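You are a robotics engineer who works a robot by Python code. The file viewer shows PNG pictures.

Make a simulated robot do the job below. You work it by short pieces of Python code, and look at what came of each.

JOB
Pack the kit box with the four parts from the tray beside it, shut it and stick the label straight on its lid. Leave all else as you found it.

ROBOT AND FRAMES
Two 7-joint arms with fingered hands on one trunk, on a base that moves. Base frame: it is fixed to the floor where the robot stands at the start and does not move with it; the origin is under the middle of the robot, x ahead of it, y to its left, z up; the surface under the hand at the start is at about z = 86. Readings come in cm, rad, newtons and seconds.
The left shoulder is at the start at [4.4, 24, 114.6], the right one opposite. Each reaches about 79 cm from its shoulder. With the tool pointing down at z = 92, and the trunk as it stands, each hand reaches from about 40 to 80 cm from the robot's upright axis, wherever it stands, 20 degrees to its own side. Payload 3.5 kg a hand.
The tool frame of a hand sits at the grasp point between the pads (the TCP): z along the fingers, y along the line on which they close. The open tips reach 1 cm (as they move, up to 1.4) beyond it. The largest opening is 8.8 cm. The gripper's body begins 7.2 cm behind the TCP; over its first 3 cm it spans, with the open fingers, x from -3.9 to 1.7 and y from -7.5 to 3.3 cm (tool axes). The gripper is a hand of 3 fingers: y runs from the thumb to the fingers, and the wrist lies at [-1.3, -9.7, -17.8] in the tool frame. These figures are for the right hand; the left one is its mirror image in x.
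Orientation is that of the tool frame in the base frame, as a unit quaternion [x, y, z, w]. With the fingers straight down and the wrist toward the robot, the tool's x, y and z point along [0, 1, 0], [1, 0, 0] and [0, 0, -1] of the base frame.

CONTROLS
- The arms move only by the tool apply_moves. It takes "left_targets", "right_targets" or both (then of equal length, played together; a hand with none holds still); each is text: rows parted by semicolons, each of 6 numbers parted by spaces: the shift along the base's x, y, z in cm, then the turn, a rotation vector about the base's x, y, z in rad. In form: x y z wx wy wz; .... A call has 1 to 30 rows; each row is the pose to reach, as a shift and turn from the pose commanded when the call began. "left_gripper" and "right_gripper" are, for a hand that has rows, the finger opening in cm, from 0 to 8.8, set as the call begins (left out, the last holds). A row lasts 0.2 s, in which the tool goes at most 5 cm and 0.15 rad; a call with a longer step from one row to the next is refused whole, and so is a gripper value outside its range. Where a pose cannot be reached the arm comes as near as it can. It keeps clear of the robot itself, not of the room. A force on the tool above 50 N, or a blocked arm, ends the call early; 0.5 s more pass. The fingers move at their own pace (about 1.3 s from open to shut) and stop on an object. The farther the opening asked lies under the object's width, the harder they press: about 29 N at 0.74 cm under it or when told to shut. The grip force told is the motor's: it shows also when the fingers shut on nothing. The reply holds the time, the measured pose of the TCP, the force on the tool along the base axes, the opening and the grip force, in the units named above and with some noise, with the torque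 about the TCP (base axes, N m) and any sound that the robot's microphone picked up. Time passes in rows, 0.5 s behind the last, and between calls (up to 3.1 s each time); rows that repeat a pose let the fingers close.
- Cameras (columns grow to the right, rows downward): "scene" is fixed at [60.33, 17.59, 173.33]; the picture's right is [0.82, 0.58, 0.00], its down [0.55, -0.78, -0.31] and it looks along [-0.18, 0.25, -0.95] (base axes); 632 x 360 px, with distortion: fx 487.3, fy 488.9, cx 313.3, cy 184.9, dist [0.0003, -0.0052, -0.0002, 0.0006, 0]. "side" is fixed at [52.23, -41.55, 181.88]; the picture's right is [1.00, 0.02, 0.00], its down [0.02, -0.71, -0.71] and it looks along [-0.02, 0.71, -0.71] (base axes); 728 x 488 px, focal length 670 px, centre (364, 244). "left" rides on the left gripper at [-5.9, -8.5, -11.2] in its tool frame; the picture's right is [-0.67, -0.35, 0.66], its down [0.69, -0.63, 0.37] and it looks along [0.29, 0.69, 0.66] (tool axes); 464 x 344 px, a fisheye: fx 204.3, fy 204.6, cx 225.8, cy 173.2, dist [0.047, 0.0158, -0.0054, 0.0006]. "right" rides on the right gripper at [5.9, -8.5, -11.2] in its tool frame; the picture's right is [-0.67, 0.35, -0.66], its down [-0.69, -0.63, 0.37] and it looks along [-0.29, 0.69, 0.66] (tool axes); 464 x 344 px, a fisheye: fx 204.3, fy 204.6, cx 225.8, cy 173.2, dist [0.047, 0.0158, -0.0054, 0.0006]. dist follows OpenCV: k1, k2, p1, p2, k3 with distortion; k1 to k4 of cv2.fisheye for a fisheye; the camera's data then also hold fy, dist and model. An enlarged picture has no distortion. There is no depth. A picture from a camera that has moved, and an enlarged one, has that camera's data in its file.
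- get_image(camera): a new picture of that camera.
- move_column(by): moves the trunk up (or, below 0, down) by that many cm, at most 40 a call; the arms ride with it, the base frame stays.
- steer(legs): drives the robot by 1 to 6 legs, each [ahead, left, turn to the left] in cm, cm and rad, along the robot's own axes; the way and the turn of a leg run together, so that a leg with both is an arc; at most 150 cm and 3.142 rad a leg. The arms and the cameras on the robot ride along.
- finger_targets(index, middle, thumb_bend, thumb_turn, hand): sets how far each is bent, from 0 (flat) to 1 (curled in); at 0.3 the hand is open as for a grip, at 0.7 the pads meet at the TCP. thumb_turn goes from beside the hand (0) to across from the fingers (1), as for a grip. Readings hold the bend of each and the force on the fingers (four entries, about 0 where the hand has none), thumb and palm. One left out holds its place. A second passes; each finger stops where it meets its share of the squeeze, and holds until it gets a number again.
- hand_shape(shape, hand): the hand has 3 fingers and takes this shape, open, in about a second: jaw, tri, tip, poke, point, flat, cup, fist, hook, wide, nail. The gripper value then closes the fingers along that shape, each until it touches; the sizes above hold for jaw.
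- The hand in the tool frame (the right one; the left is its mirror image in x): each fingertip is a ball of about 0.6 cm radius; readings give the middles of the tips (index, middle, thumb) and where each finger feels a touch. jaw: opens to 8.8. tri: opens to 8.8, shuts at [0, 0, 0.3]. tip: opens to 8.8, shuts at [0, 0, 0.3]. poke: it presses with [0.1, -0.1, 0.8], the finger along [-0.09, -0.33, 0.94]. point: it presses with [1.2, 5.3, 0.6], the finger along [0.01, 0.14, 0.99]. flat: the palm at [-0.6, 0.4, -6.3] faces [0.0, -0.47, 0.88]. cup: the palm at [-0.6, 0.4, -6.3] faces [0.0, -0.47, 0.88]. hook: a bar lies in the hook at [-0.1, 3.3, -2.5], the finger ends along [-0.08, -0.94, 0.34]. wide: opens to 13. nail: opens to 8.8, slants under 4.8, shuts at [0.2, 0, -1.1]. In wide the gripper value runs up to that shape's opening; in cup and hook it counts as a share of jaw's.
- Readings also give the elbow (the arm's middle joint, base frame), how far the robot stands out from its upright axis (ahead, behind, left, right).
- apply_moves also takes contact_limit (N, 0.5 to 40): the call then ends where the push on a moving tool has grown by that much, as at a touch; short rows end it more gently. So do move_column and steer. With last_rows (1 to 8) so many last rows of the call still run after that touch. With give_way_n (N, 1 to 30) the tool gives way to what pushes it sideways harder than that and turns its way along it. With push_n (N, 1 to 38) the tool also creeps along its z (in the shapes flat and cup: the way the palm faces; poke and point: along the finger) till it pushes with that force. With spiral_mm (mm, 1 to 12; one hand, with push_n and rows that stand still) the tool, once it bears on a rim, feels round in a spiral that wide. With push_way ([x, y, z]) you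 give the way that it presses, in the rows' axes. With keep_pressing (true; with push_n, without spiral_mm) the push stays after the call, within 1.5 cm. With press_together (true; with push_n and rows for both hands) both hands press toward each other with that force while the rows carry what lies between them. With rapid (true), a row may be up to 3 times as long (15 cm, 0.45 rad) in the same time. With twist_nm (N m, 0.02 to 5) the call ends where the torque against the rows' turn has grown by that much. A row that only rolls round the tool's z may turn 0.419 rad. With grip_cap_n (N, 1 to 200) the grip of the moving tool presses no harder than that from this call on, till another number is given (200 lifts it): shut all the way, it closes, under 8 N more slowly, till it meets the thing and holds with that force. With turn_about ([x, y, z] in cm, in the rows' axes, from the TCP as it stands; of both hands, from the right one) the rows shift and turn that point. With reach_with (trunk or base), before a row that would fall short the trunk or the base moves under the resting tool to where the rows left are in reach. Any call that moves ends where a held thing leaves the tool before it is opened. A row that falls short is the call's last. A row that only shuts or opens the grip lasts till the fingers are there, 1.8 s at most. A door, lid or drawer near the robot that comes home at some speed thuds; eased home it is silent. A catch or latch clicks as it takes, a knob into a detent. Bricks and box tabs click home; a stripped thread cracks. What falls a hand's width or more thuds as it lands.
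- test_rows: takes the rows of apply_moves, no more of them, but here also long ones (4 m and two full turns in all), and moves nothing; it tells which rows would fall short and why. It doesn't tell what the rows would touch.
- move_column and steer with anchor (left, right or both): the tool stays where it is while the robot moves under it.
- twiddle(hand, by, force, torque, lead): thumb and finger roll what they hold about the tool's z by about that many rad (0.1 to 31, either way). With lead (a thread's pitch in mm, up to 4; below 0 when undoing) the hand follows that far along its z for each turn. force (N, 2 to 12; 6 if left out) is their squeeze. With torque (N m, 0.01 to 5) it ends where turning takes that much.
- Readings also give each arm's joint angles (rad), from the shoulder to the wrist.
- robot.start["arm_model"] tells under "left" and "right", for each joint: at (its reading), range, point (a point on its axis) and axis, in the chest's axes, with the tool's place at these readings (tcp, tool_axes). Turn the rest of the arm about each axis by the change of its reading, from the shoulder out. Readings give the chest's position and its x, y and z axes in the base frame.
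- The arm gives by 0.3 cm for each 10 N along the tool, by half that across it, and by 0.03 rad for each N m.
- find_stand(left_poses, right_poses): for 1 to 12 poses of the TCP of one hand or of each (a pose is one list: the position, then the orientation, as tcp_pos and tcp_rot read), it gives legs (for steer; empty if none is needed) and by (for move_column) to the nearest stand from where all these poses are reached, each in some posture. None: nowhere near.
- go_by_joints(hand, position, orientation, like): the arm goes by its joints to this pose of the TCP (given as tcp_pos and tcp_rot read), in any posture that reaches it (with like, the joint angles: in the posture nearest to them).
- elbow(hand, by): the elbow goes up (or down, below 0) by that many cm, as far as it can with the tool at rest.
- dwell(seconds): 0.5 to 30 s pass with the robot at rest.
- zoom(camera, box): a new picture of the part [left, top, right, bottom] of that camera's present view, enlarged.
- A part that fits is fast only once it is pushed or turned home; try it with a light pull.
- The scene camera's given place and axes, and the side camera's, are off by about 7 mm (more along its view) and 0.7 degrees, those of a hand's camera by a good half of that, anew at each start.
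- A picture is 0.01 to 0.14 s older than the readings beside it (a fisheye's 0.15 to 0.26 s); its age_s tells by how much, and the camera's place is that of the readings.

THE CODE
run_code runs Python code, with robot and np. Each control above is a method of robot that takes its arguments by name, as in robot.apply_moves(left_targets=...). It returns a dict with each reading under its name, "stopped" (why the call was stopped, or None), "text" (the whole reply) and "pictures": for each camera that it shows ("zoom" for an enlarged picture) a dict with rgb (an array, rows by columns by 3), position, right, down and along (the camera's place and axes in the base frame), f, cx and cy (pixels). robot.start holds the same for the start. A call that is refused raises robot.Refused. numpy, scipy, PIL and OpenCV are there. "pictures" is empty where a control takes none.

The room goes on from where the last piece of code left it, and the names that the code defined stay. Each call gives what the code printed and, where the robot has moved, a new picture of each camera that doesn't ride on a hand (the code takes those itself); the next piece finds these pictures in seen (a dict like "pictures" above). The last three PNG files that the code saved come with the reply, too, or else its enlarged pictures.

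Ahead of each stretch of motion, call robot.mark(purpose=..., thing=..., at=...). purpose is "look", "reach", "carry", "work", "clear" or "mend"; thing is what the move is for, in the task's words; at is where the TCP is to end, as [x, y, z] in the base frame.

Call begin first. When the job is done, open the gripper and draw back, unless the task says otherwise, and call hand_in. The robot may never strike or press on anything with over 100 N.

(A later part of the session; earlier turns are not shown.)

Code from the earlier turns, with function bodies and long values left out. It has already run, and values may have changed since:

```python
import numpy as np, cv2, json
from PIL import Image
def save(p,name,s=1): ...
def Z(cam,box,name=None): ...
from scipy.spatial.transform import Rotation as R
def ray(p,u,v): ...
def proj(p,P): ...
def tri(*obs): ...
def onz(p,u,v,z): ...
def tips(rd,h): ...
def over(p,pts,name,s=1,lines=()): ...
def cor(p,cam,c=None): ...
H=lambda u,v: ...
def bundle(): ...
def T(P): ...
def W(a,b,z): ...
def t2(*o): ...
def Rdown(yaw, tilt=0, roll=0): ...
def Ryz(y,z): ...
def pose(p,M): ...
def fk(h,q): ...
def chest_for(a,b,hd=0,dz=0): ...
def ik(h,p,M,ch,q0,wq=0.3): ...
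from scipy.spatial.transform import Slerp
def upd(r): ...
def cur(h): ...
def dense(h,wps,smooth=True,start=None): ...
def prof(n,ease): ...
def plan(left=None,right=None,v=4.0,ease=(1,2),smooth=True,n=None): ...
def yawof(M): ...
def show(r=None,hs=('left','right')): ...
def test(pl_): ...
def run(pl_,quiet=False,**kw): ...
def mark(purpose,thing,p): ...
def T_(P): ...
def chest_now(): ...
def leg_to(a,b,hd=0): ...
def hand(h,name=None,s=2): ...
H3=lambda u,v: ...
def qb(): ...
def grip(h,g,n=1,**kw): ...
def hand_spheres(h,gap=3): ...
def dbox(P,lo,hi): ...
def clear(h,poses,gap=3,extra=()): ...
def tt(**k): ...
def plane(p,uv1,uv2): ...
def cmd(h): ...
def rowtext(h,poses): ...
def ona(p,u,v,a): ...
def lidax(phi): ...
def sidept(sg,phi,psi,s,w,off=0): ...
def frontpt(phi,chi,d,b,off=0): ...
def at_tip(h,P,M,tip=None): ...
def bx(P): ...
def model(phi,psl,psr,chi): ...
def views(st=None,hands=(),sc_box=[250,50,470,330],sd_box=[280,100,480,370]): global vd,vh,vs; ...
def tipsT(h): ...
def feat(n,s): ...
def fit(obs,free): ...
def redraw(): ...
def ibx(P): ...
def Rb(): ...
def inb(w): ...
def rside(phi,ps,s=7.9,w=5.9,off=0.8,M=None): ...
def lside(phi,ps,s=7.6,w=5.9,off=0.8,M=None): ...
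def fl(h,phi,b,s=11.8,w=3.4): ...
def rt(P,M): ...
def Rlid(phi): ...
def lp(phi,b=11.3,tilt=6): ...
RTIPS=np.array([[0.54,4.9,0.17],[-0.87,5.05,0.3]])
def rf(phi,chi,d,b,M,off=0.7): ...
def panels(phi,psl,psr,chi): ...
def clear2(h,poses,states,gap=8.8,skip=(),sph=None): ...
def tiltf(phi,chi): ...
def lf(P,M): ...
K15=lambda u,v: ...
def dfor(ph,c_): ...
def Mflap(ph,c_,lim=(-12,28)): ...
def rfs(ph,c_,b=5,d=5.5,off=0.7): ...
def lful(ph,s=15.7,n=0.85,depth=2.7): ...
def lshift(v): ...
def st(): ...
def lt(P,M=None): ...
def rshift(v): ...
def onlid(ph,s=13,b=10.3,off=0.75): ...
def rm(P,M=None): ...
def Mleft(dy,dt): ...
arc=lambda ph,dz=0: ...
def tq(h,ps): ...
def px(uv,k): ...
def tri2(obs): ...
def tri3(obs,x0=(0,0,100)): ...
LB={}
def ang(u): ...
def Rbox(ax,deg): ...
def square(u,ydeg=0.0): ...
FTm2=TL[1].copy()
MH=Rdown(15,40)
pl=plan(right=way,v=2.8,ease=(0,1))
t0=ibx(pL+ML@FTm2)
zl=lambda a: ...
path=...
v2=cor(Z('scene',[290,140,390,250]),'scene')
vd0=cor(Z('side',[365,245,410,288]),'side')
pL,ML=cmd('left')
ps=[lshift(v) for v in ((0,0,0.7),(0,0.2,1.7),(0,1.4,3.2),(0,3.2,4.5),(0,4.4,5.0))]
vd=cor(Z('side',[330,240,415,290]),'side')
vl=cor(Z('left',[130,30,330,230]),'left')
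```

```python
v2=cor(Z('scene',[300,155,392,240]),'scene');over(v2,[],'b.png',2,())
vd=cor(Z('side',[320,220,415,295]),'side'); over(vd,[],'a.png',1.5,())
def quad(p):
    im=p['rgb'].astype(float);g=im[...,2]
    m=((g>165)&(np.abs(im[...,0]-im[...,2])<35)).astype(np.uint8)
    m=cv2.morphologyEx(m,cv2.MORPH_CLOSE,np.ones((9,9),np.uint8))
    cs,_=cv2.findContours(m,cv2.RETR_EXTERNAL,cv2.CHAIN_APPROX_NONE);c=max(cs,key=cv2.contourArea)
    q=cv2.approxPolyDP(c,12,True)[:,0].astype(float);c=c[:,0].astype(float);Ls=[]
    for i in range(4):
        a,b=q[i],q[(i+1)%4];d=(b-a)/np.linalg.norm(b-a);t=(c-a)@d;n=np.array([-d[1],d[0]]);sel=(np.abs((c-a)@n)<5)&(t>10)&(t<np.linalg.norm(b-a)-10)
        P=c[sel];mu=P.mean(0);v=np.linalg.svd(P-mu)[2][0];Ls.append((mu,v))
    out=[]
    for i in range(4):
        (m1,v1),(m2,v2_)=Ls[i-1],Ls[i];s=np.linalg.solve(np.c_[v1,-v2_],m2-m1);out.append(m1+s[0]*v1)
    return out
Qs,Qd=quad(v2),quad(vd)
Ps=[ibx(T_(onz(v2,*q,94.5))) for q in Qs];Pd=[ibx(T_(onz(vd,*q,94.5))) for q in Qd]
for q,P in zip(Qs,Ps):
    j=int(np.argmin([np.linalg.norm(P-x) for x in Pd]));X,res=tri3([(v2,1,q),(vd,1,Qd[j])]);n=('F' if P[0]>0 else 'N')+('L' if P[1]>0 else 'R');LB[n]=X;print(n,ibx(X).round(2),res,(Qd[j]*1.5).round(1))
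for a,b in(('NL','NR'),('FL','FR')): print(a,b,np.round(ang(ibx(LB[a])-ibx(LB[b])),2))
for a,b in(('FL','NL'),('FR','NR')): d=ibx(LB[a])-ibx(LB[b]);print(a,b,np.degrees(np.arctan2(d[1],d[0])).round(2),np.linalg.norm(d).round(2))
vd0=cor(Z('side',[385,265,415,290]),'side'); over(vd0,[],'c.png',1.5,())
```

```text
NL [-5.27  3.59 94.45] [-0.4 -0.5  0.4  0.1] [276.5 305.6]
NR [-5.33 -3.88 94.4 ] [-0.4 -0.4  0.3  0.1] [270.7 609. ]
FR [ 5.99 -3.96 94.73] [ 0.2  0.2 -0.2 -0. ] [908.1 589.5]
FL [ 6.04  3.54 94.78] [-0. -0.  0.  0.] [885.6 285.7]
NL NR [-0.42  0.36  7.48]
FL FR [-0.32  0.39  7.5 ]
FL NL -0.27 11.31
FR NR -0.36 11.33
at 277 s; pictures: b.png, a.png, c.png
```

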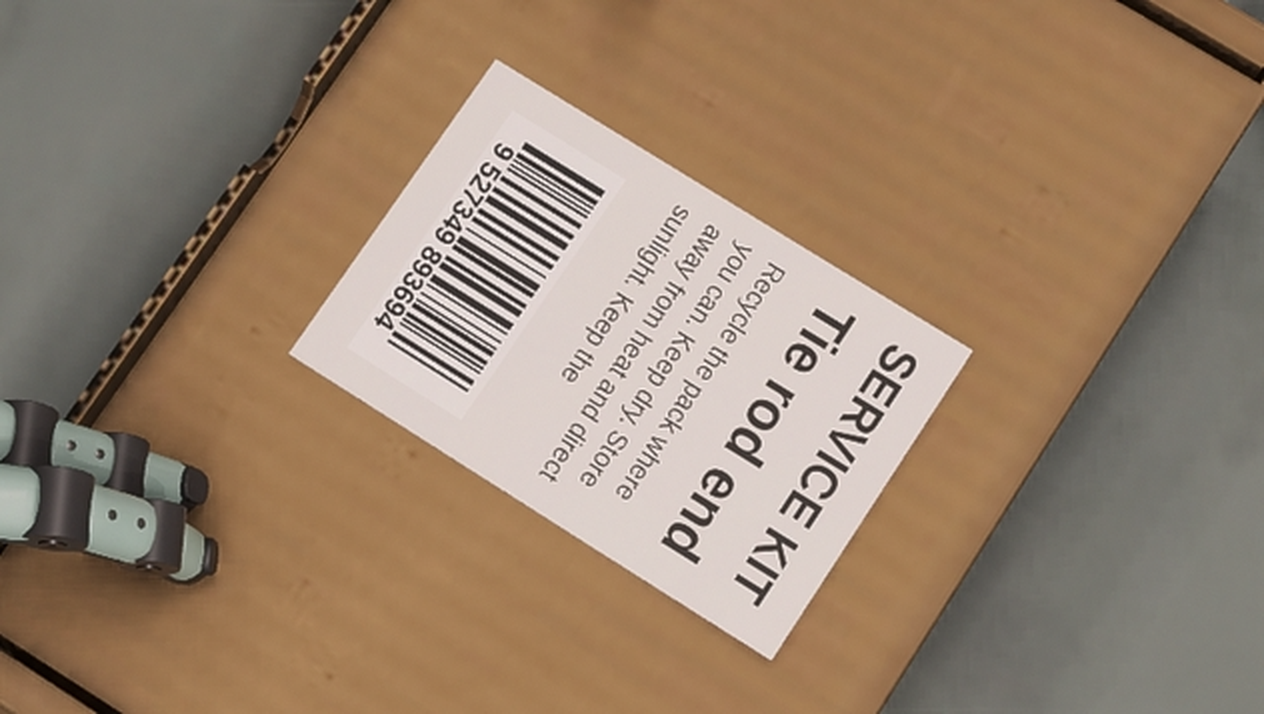

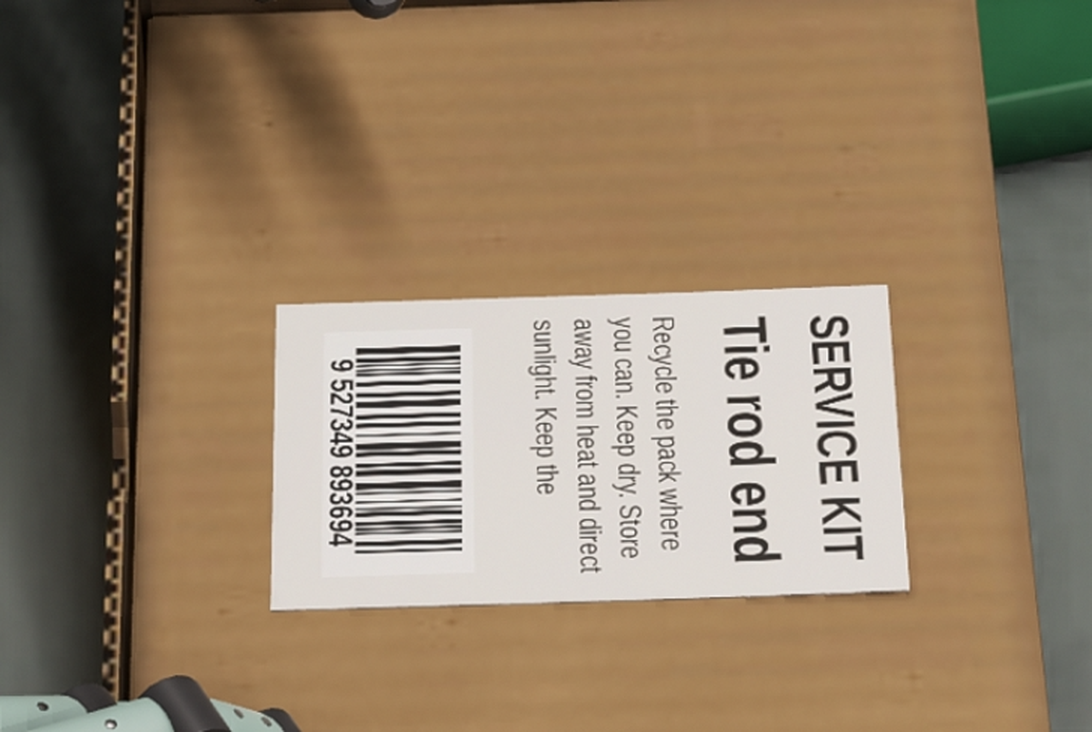

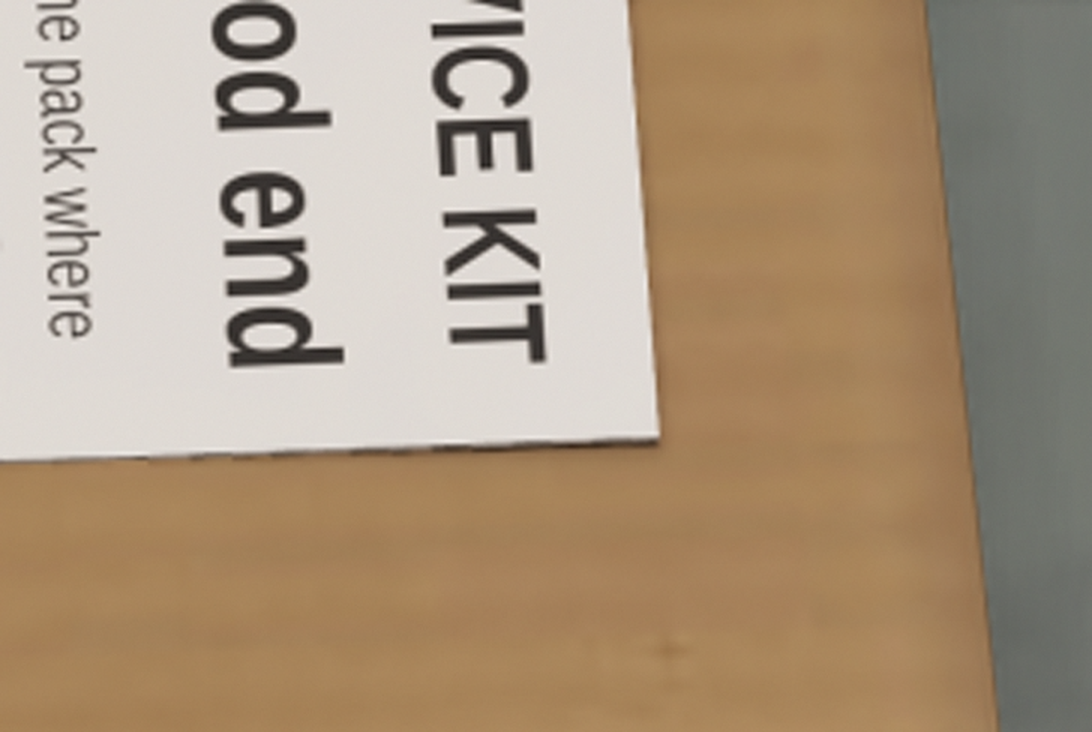

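```python
pL,ML=cmd('left');t0=ibx(pL+ML@FTm2);print(t0)
way=[lt((2.0,2.5,98.0),ML),lt((4.8,-0.4,96.4),ML),lt((5.0,-0.6,95.5),ML)]
pl=plan(left=way,v=3.0,ease=(1,2));pl['left']+=[lt((5.0,-0.6,z),ML) for z in (94.9,94.3,93.9,93.7,93.7,93.7,93.7)];test(pl)
mark('work','label',pl['left'][-1][0])
r=run(pl);st()
vd0=cor(Z('side',[385,265,415,290]),'side'); over(vd0,[],'c.png',1.5,())
ps=[lt(p,ML) for p in ((5.0,-0.6,94.5),(5.0,-0.5,95.6),(4.8,0.8,97.2),(4.2,3.2,98.6),(3.6,5.6,99.4),(3.3,6.6,99.6))]
mark('clear','label',ps[-1][0])
r=run({'left':ps});st()
vd=cor(Z('side',[320,220,415,295]),'side'); over(vd,[],'a.png',1.5,())
vd0=cor(Z('side',[385,265,415,290]),'side'); over(vd0,[],'b.png',1.5,())
```

```text
[-3.17732485  7.22325307 98.78560538]
{'left': 13} every row is in reach
left fingertips at the last pose, as now bent (base frame): [[54.3, 39.6, 94.0], [56.4, 39.5, 93.7], [50.7, 42.0, 95.3]]
stopped: None t 282.4 []
left [ 3.32  6.59 91.31] y [ 0.09 -0.98  0.17] z [ 0.07 -0.16 -0.98] F [ 0.8  1.7 10.3] gap 0.0 grip 0.0 ff [4.3, 6.4, 0.0, 0.1, 0.0, 0.1] elbow [-24.  30. 103.] q [ 1.14  0.49 -0.48  1.04  1.96 -1.58 -0.58]
[[2.94, -0.43, 94.88], [5.09, -0.76, 94.88], [-0.64, 2.22, 95.84]]
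[[-5.71, -7.56, 94.56], [-4.75, -8.69, 94.74], [-11.94, -11.58, 88.31]]
[0.0, 0.0, 0.7, 0.0] [0.34, 0.3, 0.36, 0.97]
left touch [[3.07, -0.52, 94.51], [5.0, -0.69, 94.59], None] Fbox [ 0.4  1.9 10.3]
right touch [[-5.77, -7.54, 94.17], [-4.75, -8.69, 94.2], None] Fbox [1.1 0.3 9.7]
stopped: None t 284.5 []
left [ 3.39 13.97 96.99] y [ 0.08 -0.99  0.11] z [ 0.06 -0.1  -0.99] F [0.3 1.  0.6] gap 0.0 grip 0.1 ff [0.0, 0.1, 0.0, 0.1, 0.1, 0.0] elbow [-24.  33. 106.] q [ 1.2   0.66 -0.46  1.08  2.13 -1.79 -0.48]
[[1.18, 6.57, 99.92], [3.33, 6.39, 99.53], [-2.29, 9.15, 101.29]]
[[-5.77, -7.55, 94.5], [-4.71, -8.68, 94.75], [-11.89, -11.57, 88.32]]
[0.0, 0.0, 0.7, 0.0] [0.34, 0.3, 0.36, 0.97]
left touch [[1.36, 6.47, 99.7], [3.3, 6.29, 99.72], None] Fbox [0.  1.  0.6]
right touch [[-5.74, -7.52, 94.22], [-4.79, -8.59, 94.29], None] Fbox [-0.2  0.2  9.9]
at 285 s; pictures: scene, side, c.png, a.png, b.png
```

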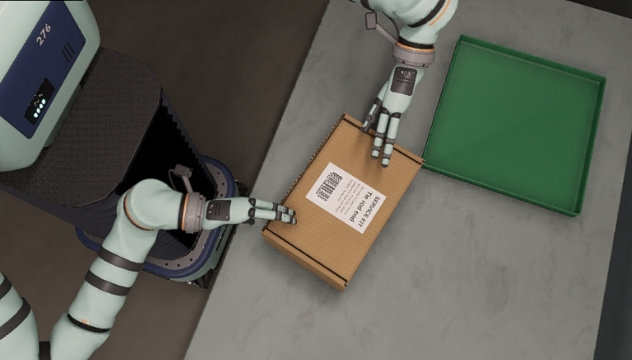

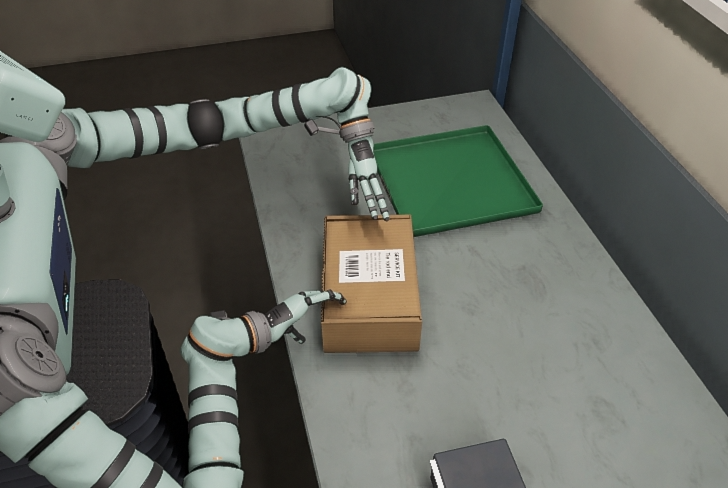

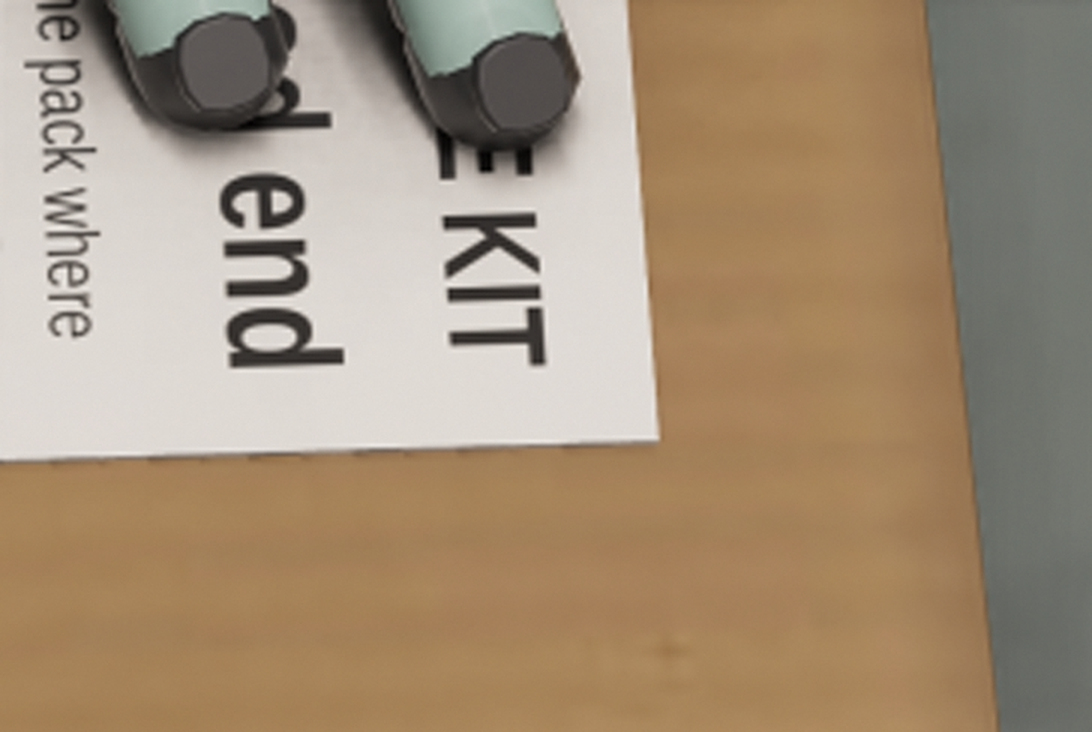

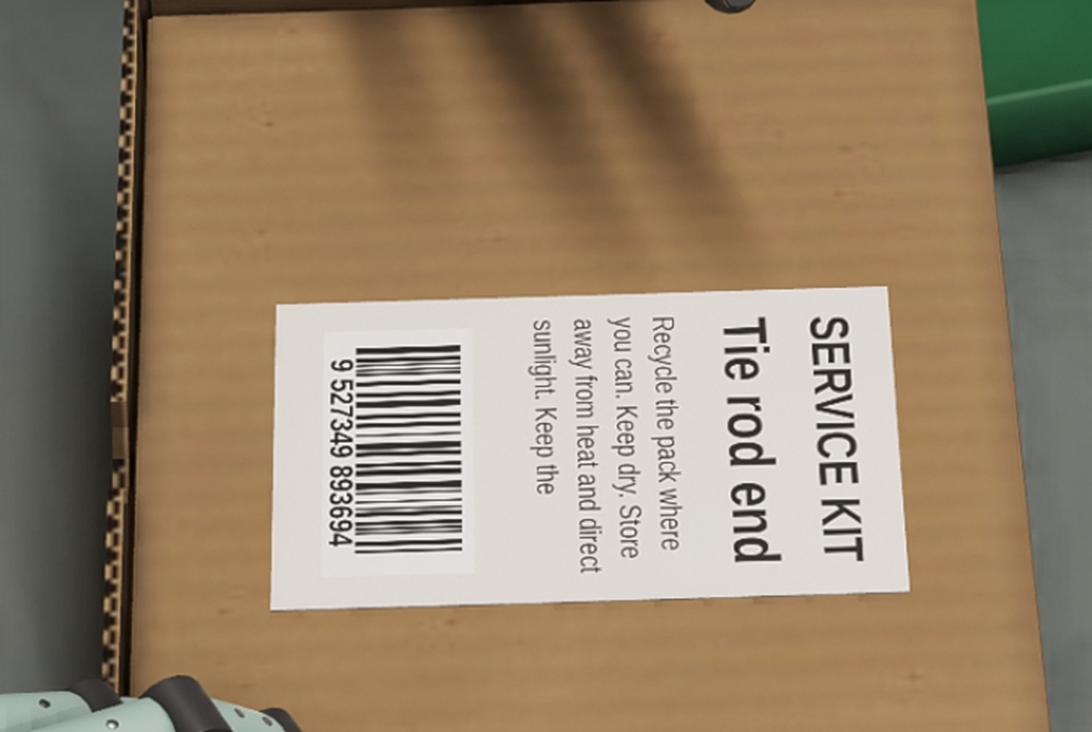

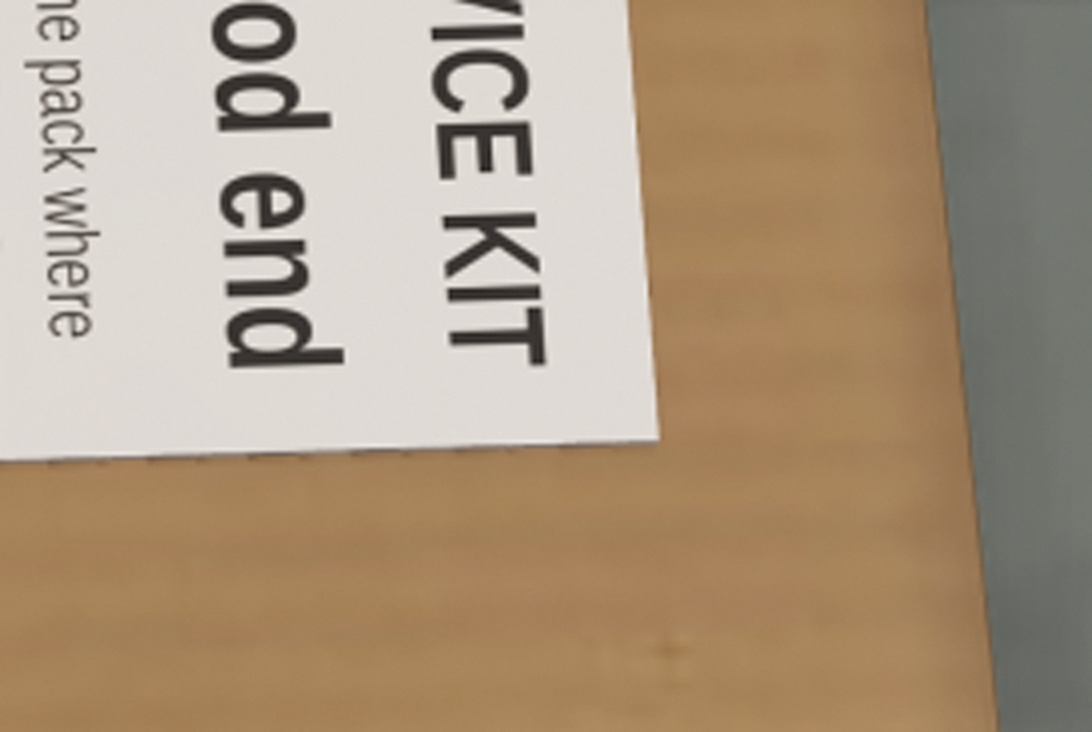

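```python
pL,ML=cmd('left')
way=[lt((2.0,2.0,97.8),ML),lt((1.3,-0.1,96.2),ML),lt((1.3,-0.3,95.4),ML)]
pl=plan(left=way,v=3.0,ease=(1,2));pl['left']+=[lt((1.3,-0.3,z),ML) for z in (94.8,94.2,93.8,93.55,93.55,93.55,93.55)];test(pl)
mark('work','label',pl['left'][-1][0])
r=run(pl);st()
pL,ML=cmd('left');pR,MR=cmd('right')
lw=[lt((1.3,-0.2,96.0),ML),lt((0.0,4.0,101.0),ML),lt((-6.0,13.0,106.0),ML),lt((-13.0,18.0,108.0),ML)]
rw=[(pR+np.array([-0.1,0,2.2]),MR),(pR+np.array([-2,-3,7.5]),MR),(pR+np.array([-4,-10,13]),MR),(pR+np.array([-5,-15,15]),MR)]
plc=plan(left=lw,right=rw,v=3.6,ease=(3,2));test(plc)
print([ibx(p+M@FTm2).round(1).tolist() for p,M in plc['left'][:4]],[ibx(p+M@RTIPS[1]).round(1).tolist() for p,M in plc['right'][:4]])
vd=cor(Z('side',[320,220,415,295]),'side'); over(vd,[],'a.png',1.5,())
```

```text
{'left': 12} every row is in reach
left fingertips at the last pose, as now bent (base frame): [[50.6, 39.7, 93.9], [52.7, 39.6, 93.6], [47.0, 42.1, 95.3]]
stopped: None t 290.7 []
left [-0.3   8.02 91.47] y [ 0.08 -0.99  0.14] z [ 0.06 -0.13 -0.99] F [-1.1  0.5 12.4] gap 0.0 grip 0.1 ff [4.6, 6.9, 0.0, 0.0, 0.1, 0.0] elbow [-26.  32. 101.] q [ 1.03  0.56 -0.47  1.29  1.95 -1.62 -0.44]
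[[-0.92, -0.08, 94.74], [1.22, -0.38, 94.8], [-4.47, 2.61, 95.9]]
[[-5.67, -7.54, 94.56], [-4.75, -8.69, 94.74], [-11.94, -11.58, 88.31]]
[0.0, 0.0, 0.7, 0.0] [0.34, 0.3, 0.36, 0.97]
left touch [[-0.95, -0.0, 94.3], [1.19, -0.38, 94.44], None] Fbox [-1.2  0.2 12.4]
right touch [[-5.77, -7.56, 94.23], [-4.84, -8.6, 94.23], None] Fbox [1.3 0.1 9.9]
{'left': 11, 'right': 11} right hand would fall short: row 5, 6, 7, 8, 9, 10, 11 (row 5: joint 4 at its end (1 is at the shoulder); short by 0.5 cm and 0.0 rad; the last pose is in reach with the trunk moved by 5.0 cm; with reach_with the robot looks for a place from which the rows are in reach)
left fingertips at the last pose, as now bent (base frame): [[35.7, 57.5, 108.3], [37.8, 57.3, 108.3], [32.1, 59.9, 109.7]]
right fingertips at the last pose, as now bent (base frame): [[45.4, 16.2, 109.0], [46.5, 15.2, 109.2], [39.3, 11.9, 103.0]]
[[1.3, -0.2, 95.2], [1.2, -0.0, 96.9], [0.8, 1.5, 98.9], [-0.0, 4.1, 101.1]] [[-4.8, -8.6, 95.5], [-4.9, -8.7, 96.8], [-5.3, -9.4, 98.6], [-5.8, -11.1, 100.7]]
at 292 s; pictures: scene, side, a.png
```

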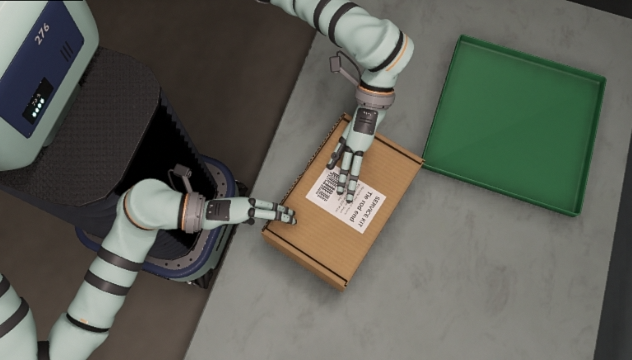

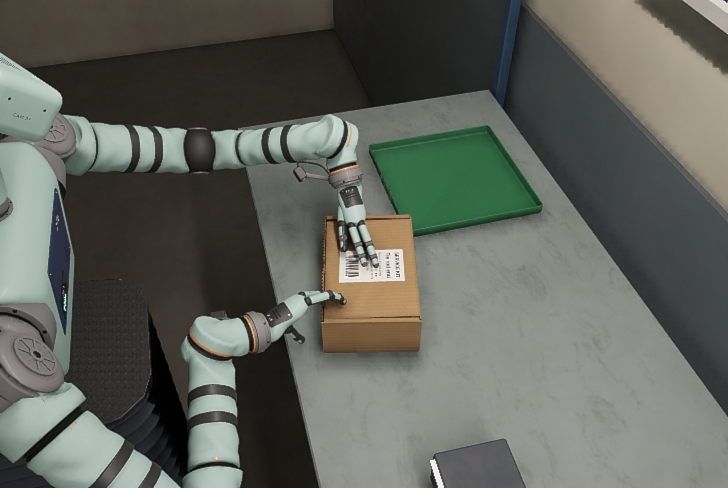

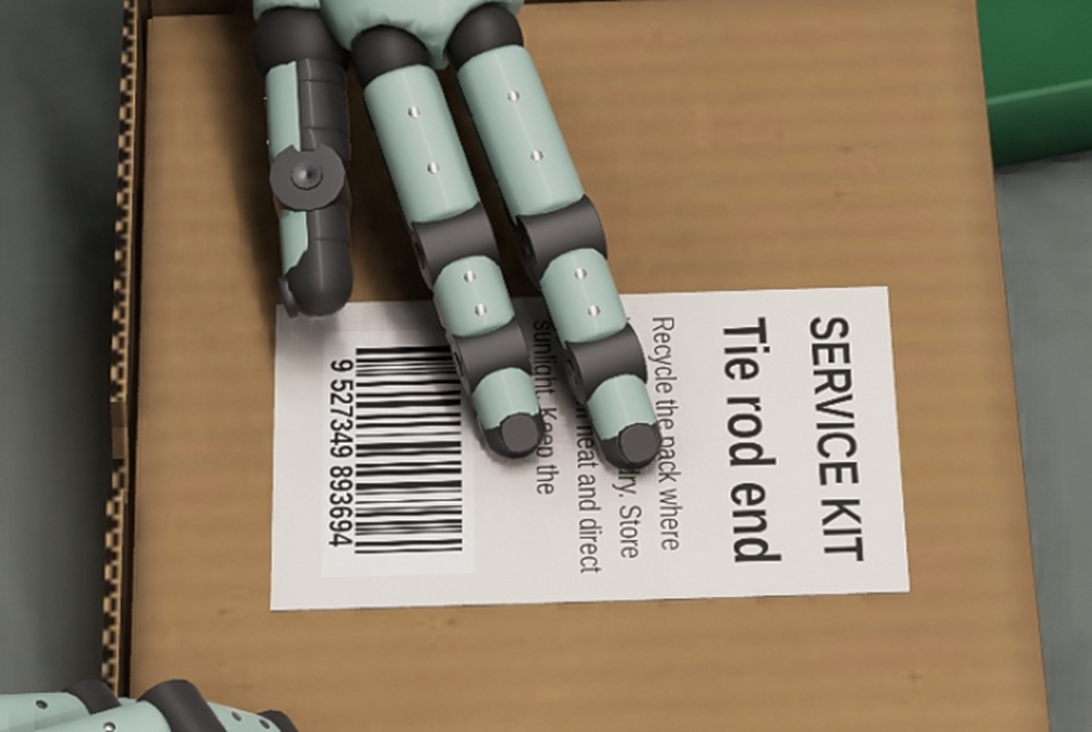

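```python
best=None
for da,tl in ((0,25),(2,25),(2,15),(4,15)):
    Me=Rdown(8,tl);Sl=Slerp([0,1],R.from_matrix([MR,Me]));Mi=lambda f: Sl([f]).as_matrix()[0]
    rw=[(pR+np.array([0,0,2.2]),MR),(pR+np.array([-0.3,-3,7.5]),Mi(0.25)),(pR+np.array([da*0.5,-10,13]),Mi(0.7)),(pR+np.array([da,-15,15]),Me)]
    plc=plan(left=lw,right=rw,v=3.6,ease=(3,2))
    t=robot.test_rows(**{h+'_targets':rowtext(h,ps) for h,ps in plc.items()})['text'];print(da,tl,t[:120])
    if t.startswith('every row'): best=plc;break
clear2('right',best['right'][1:],[(-1,88,88,90)]*(len(best['right'])-1),gap=8.8)
mark('clear','kit box',best['right'][-1][0])
r=run(best);st()
vd=cor(Z('side',[300,200,460,360]),'side'); over(vd,[],'a.png',1.5,())
v2=cor(Z('scene',[245,100,440,305]),'scene');over(v2,[],'b.png',2,())
vl=cor(hand('left'),'left');vr=cor(hand('right'),'right')
Image.fromarray(np.hstack([np.array(Image.fromarray(v['rgb']).resize((696,516))) for v in (vl,vr)])).save('c.png')
```

```text
0 25 every row is in reach
left fingertips at the last pose, as now bent (base frame): [[35.7, 57.5, 108.3], [37.8, 57.3, 108
{'front': (2.4, 0, 0), 'lid': (1.4, 0, 1), 'L': (18.5, 0, 0), 'R': (3.0, 0, 1), 'box': (1.3, 0, 1), 'table': (3.3, 0, 2)}
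stopped: None t 296.8 []
left [ -9.64  29.23 105.69] y [ 0.08 -0.99  0.11] z [ 0.06 -0.1  -0.99] F [-0.2  0.8  0.3] gap 0.0 grip 0.1 ff [0.1, 0.0, 0.0, 0.0, 0.0, 0.0] elbow [-35.  48. 110.] q [ 0.87  1.22 -0.22  1.6   2.62 -1.96 -0.3 ]
right [-10.54 -22.48 106.39] y [0.91 0.13 0.4 ] z [ 0.4   0.05 -0.91] F [ 0.2  0.3 -0.6] gap 7.97 grip 0.0 ff [0.1, 0.0, 0.0, 0.0, 0.0, 0.1] elbow [-37. -51. 111.] q [ 0.85  1.3  -0.42  2.47  1.2  -1.62  1.6 ]
[[-15.16, 18.22, 108.6], [-13.08, 18.09, 108.22], [-18.69, 20.77, 109.81]]
[[-0.85, -22.12, 108.16], [-0.15, -23.45, 108.13], [-9.05, -26.09, 104.24]]
[0.0, 0.0, 0.7, 0.0] [0.31, 0.3, 0.36, 0.97]
left touch [[-15.16, 18.2, 108.27], [-13.02, 17.82, 108.37], None] Fbox [-0.4  0.7  0.3]
right touch [[-1.14, -22.27, 107.73], [-0.35, -23.42, 107.64], None] Fbox [ 0.1  0.3 -0.6]
at 299 s; pictures: scene, side, a.png, b.png, c.png
```

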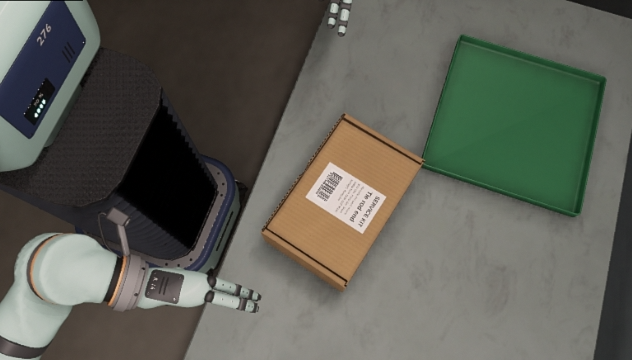

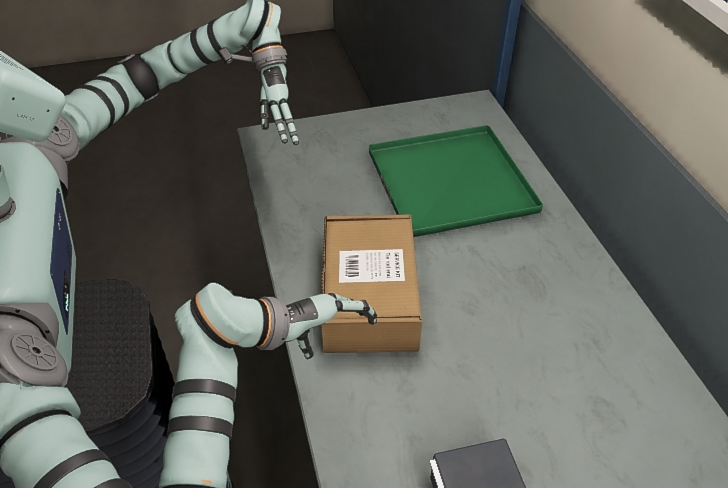

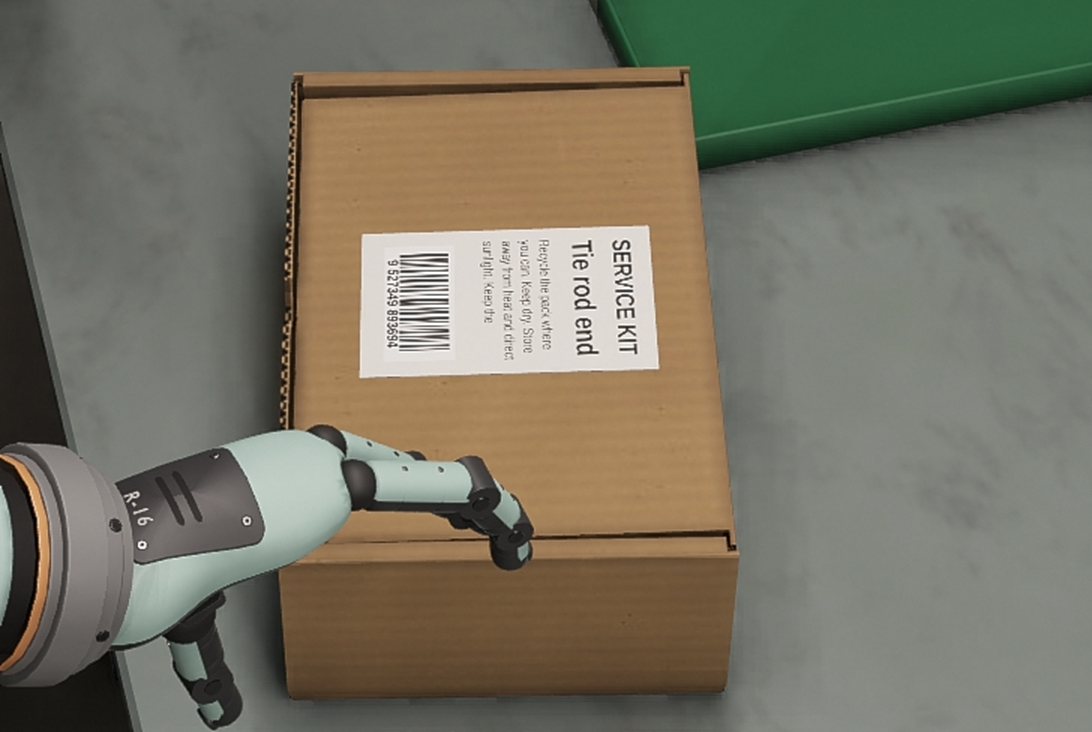

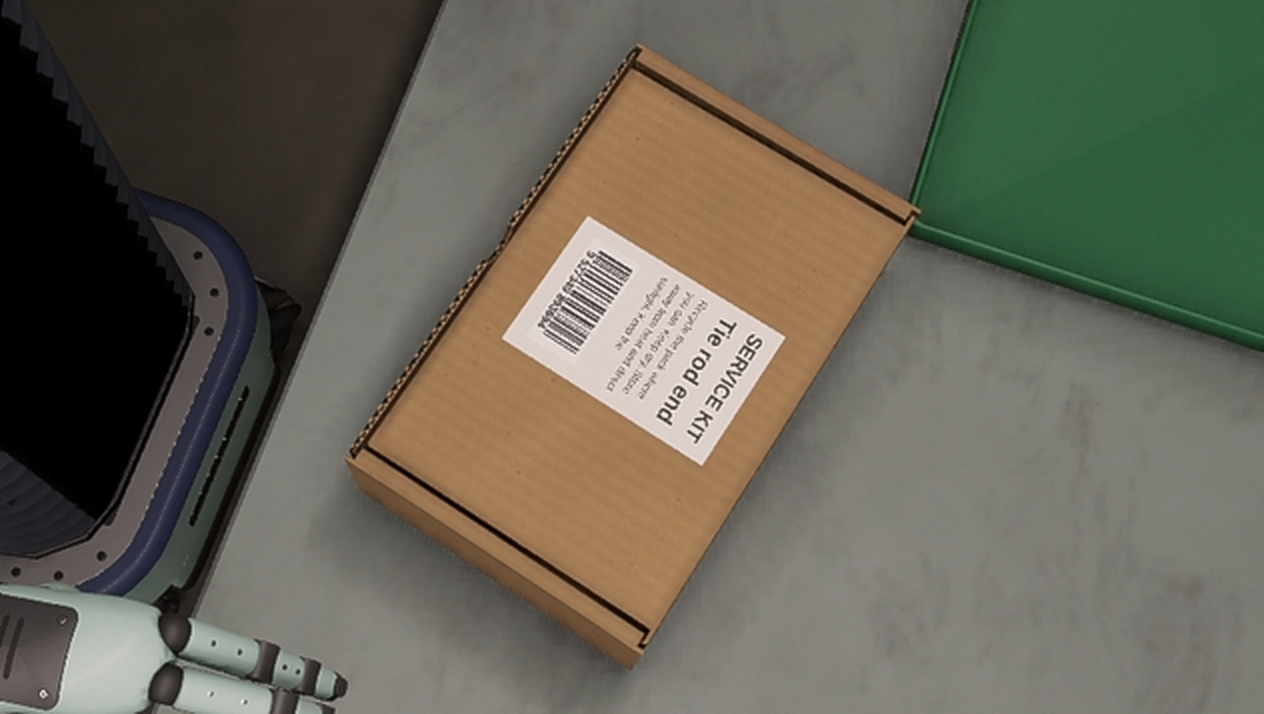

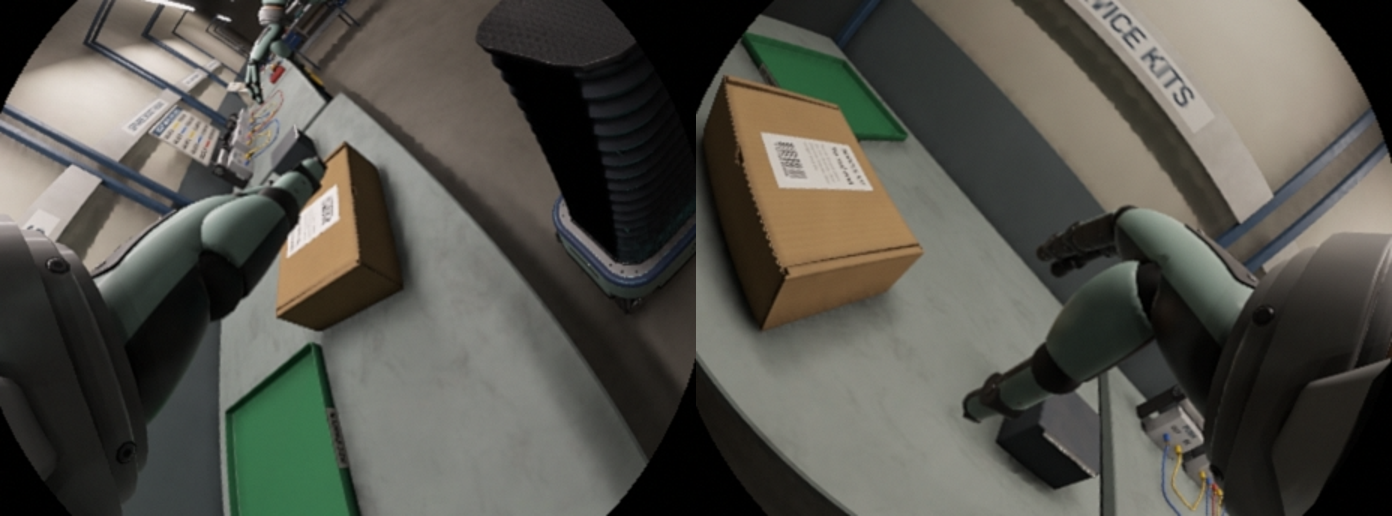

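Request:
hand_in()

```text
Handed in.
```

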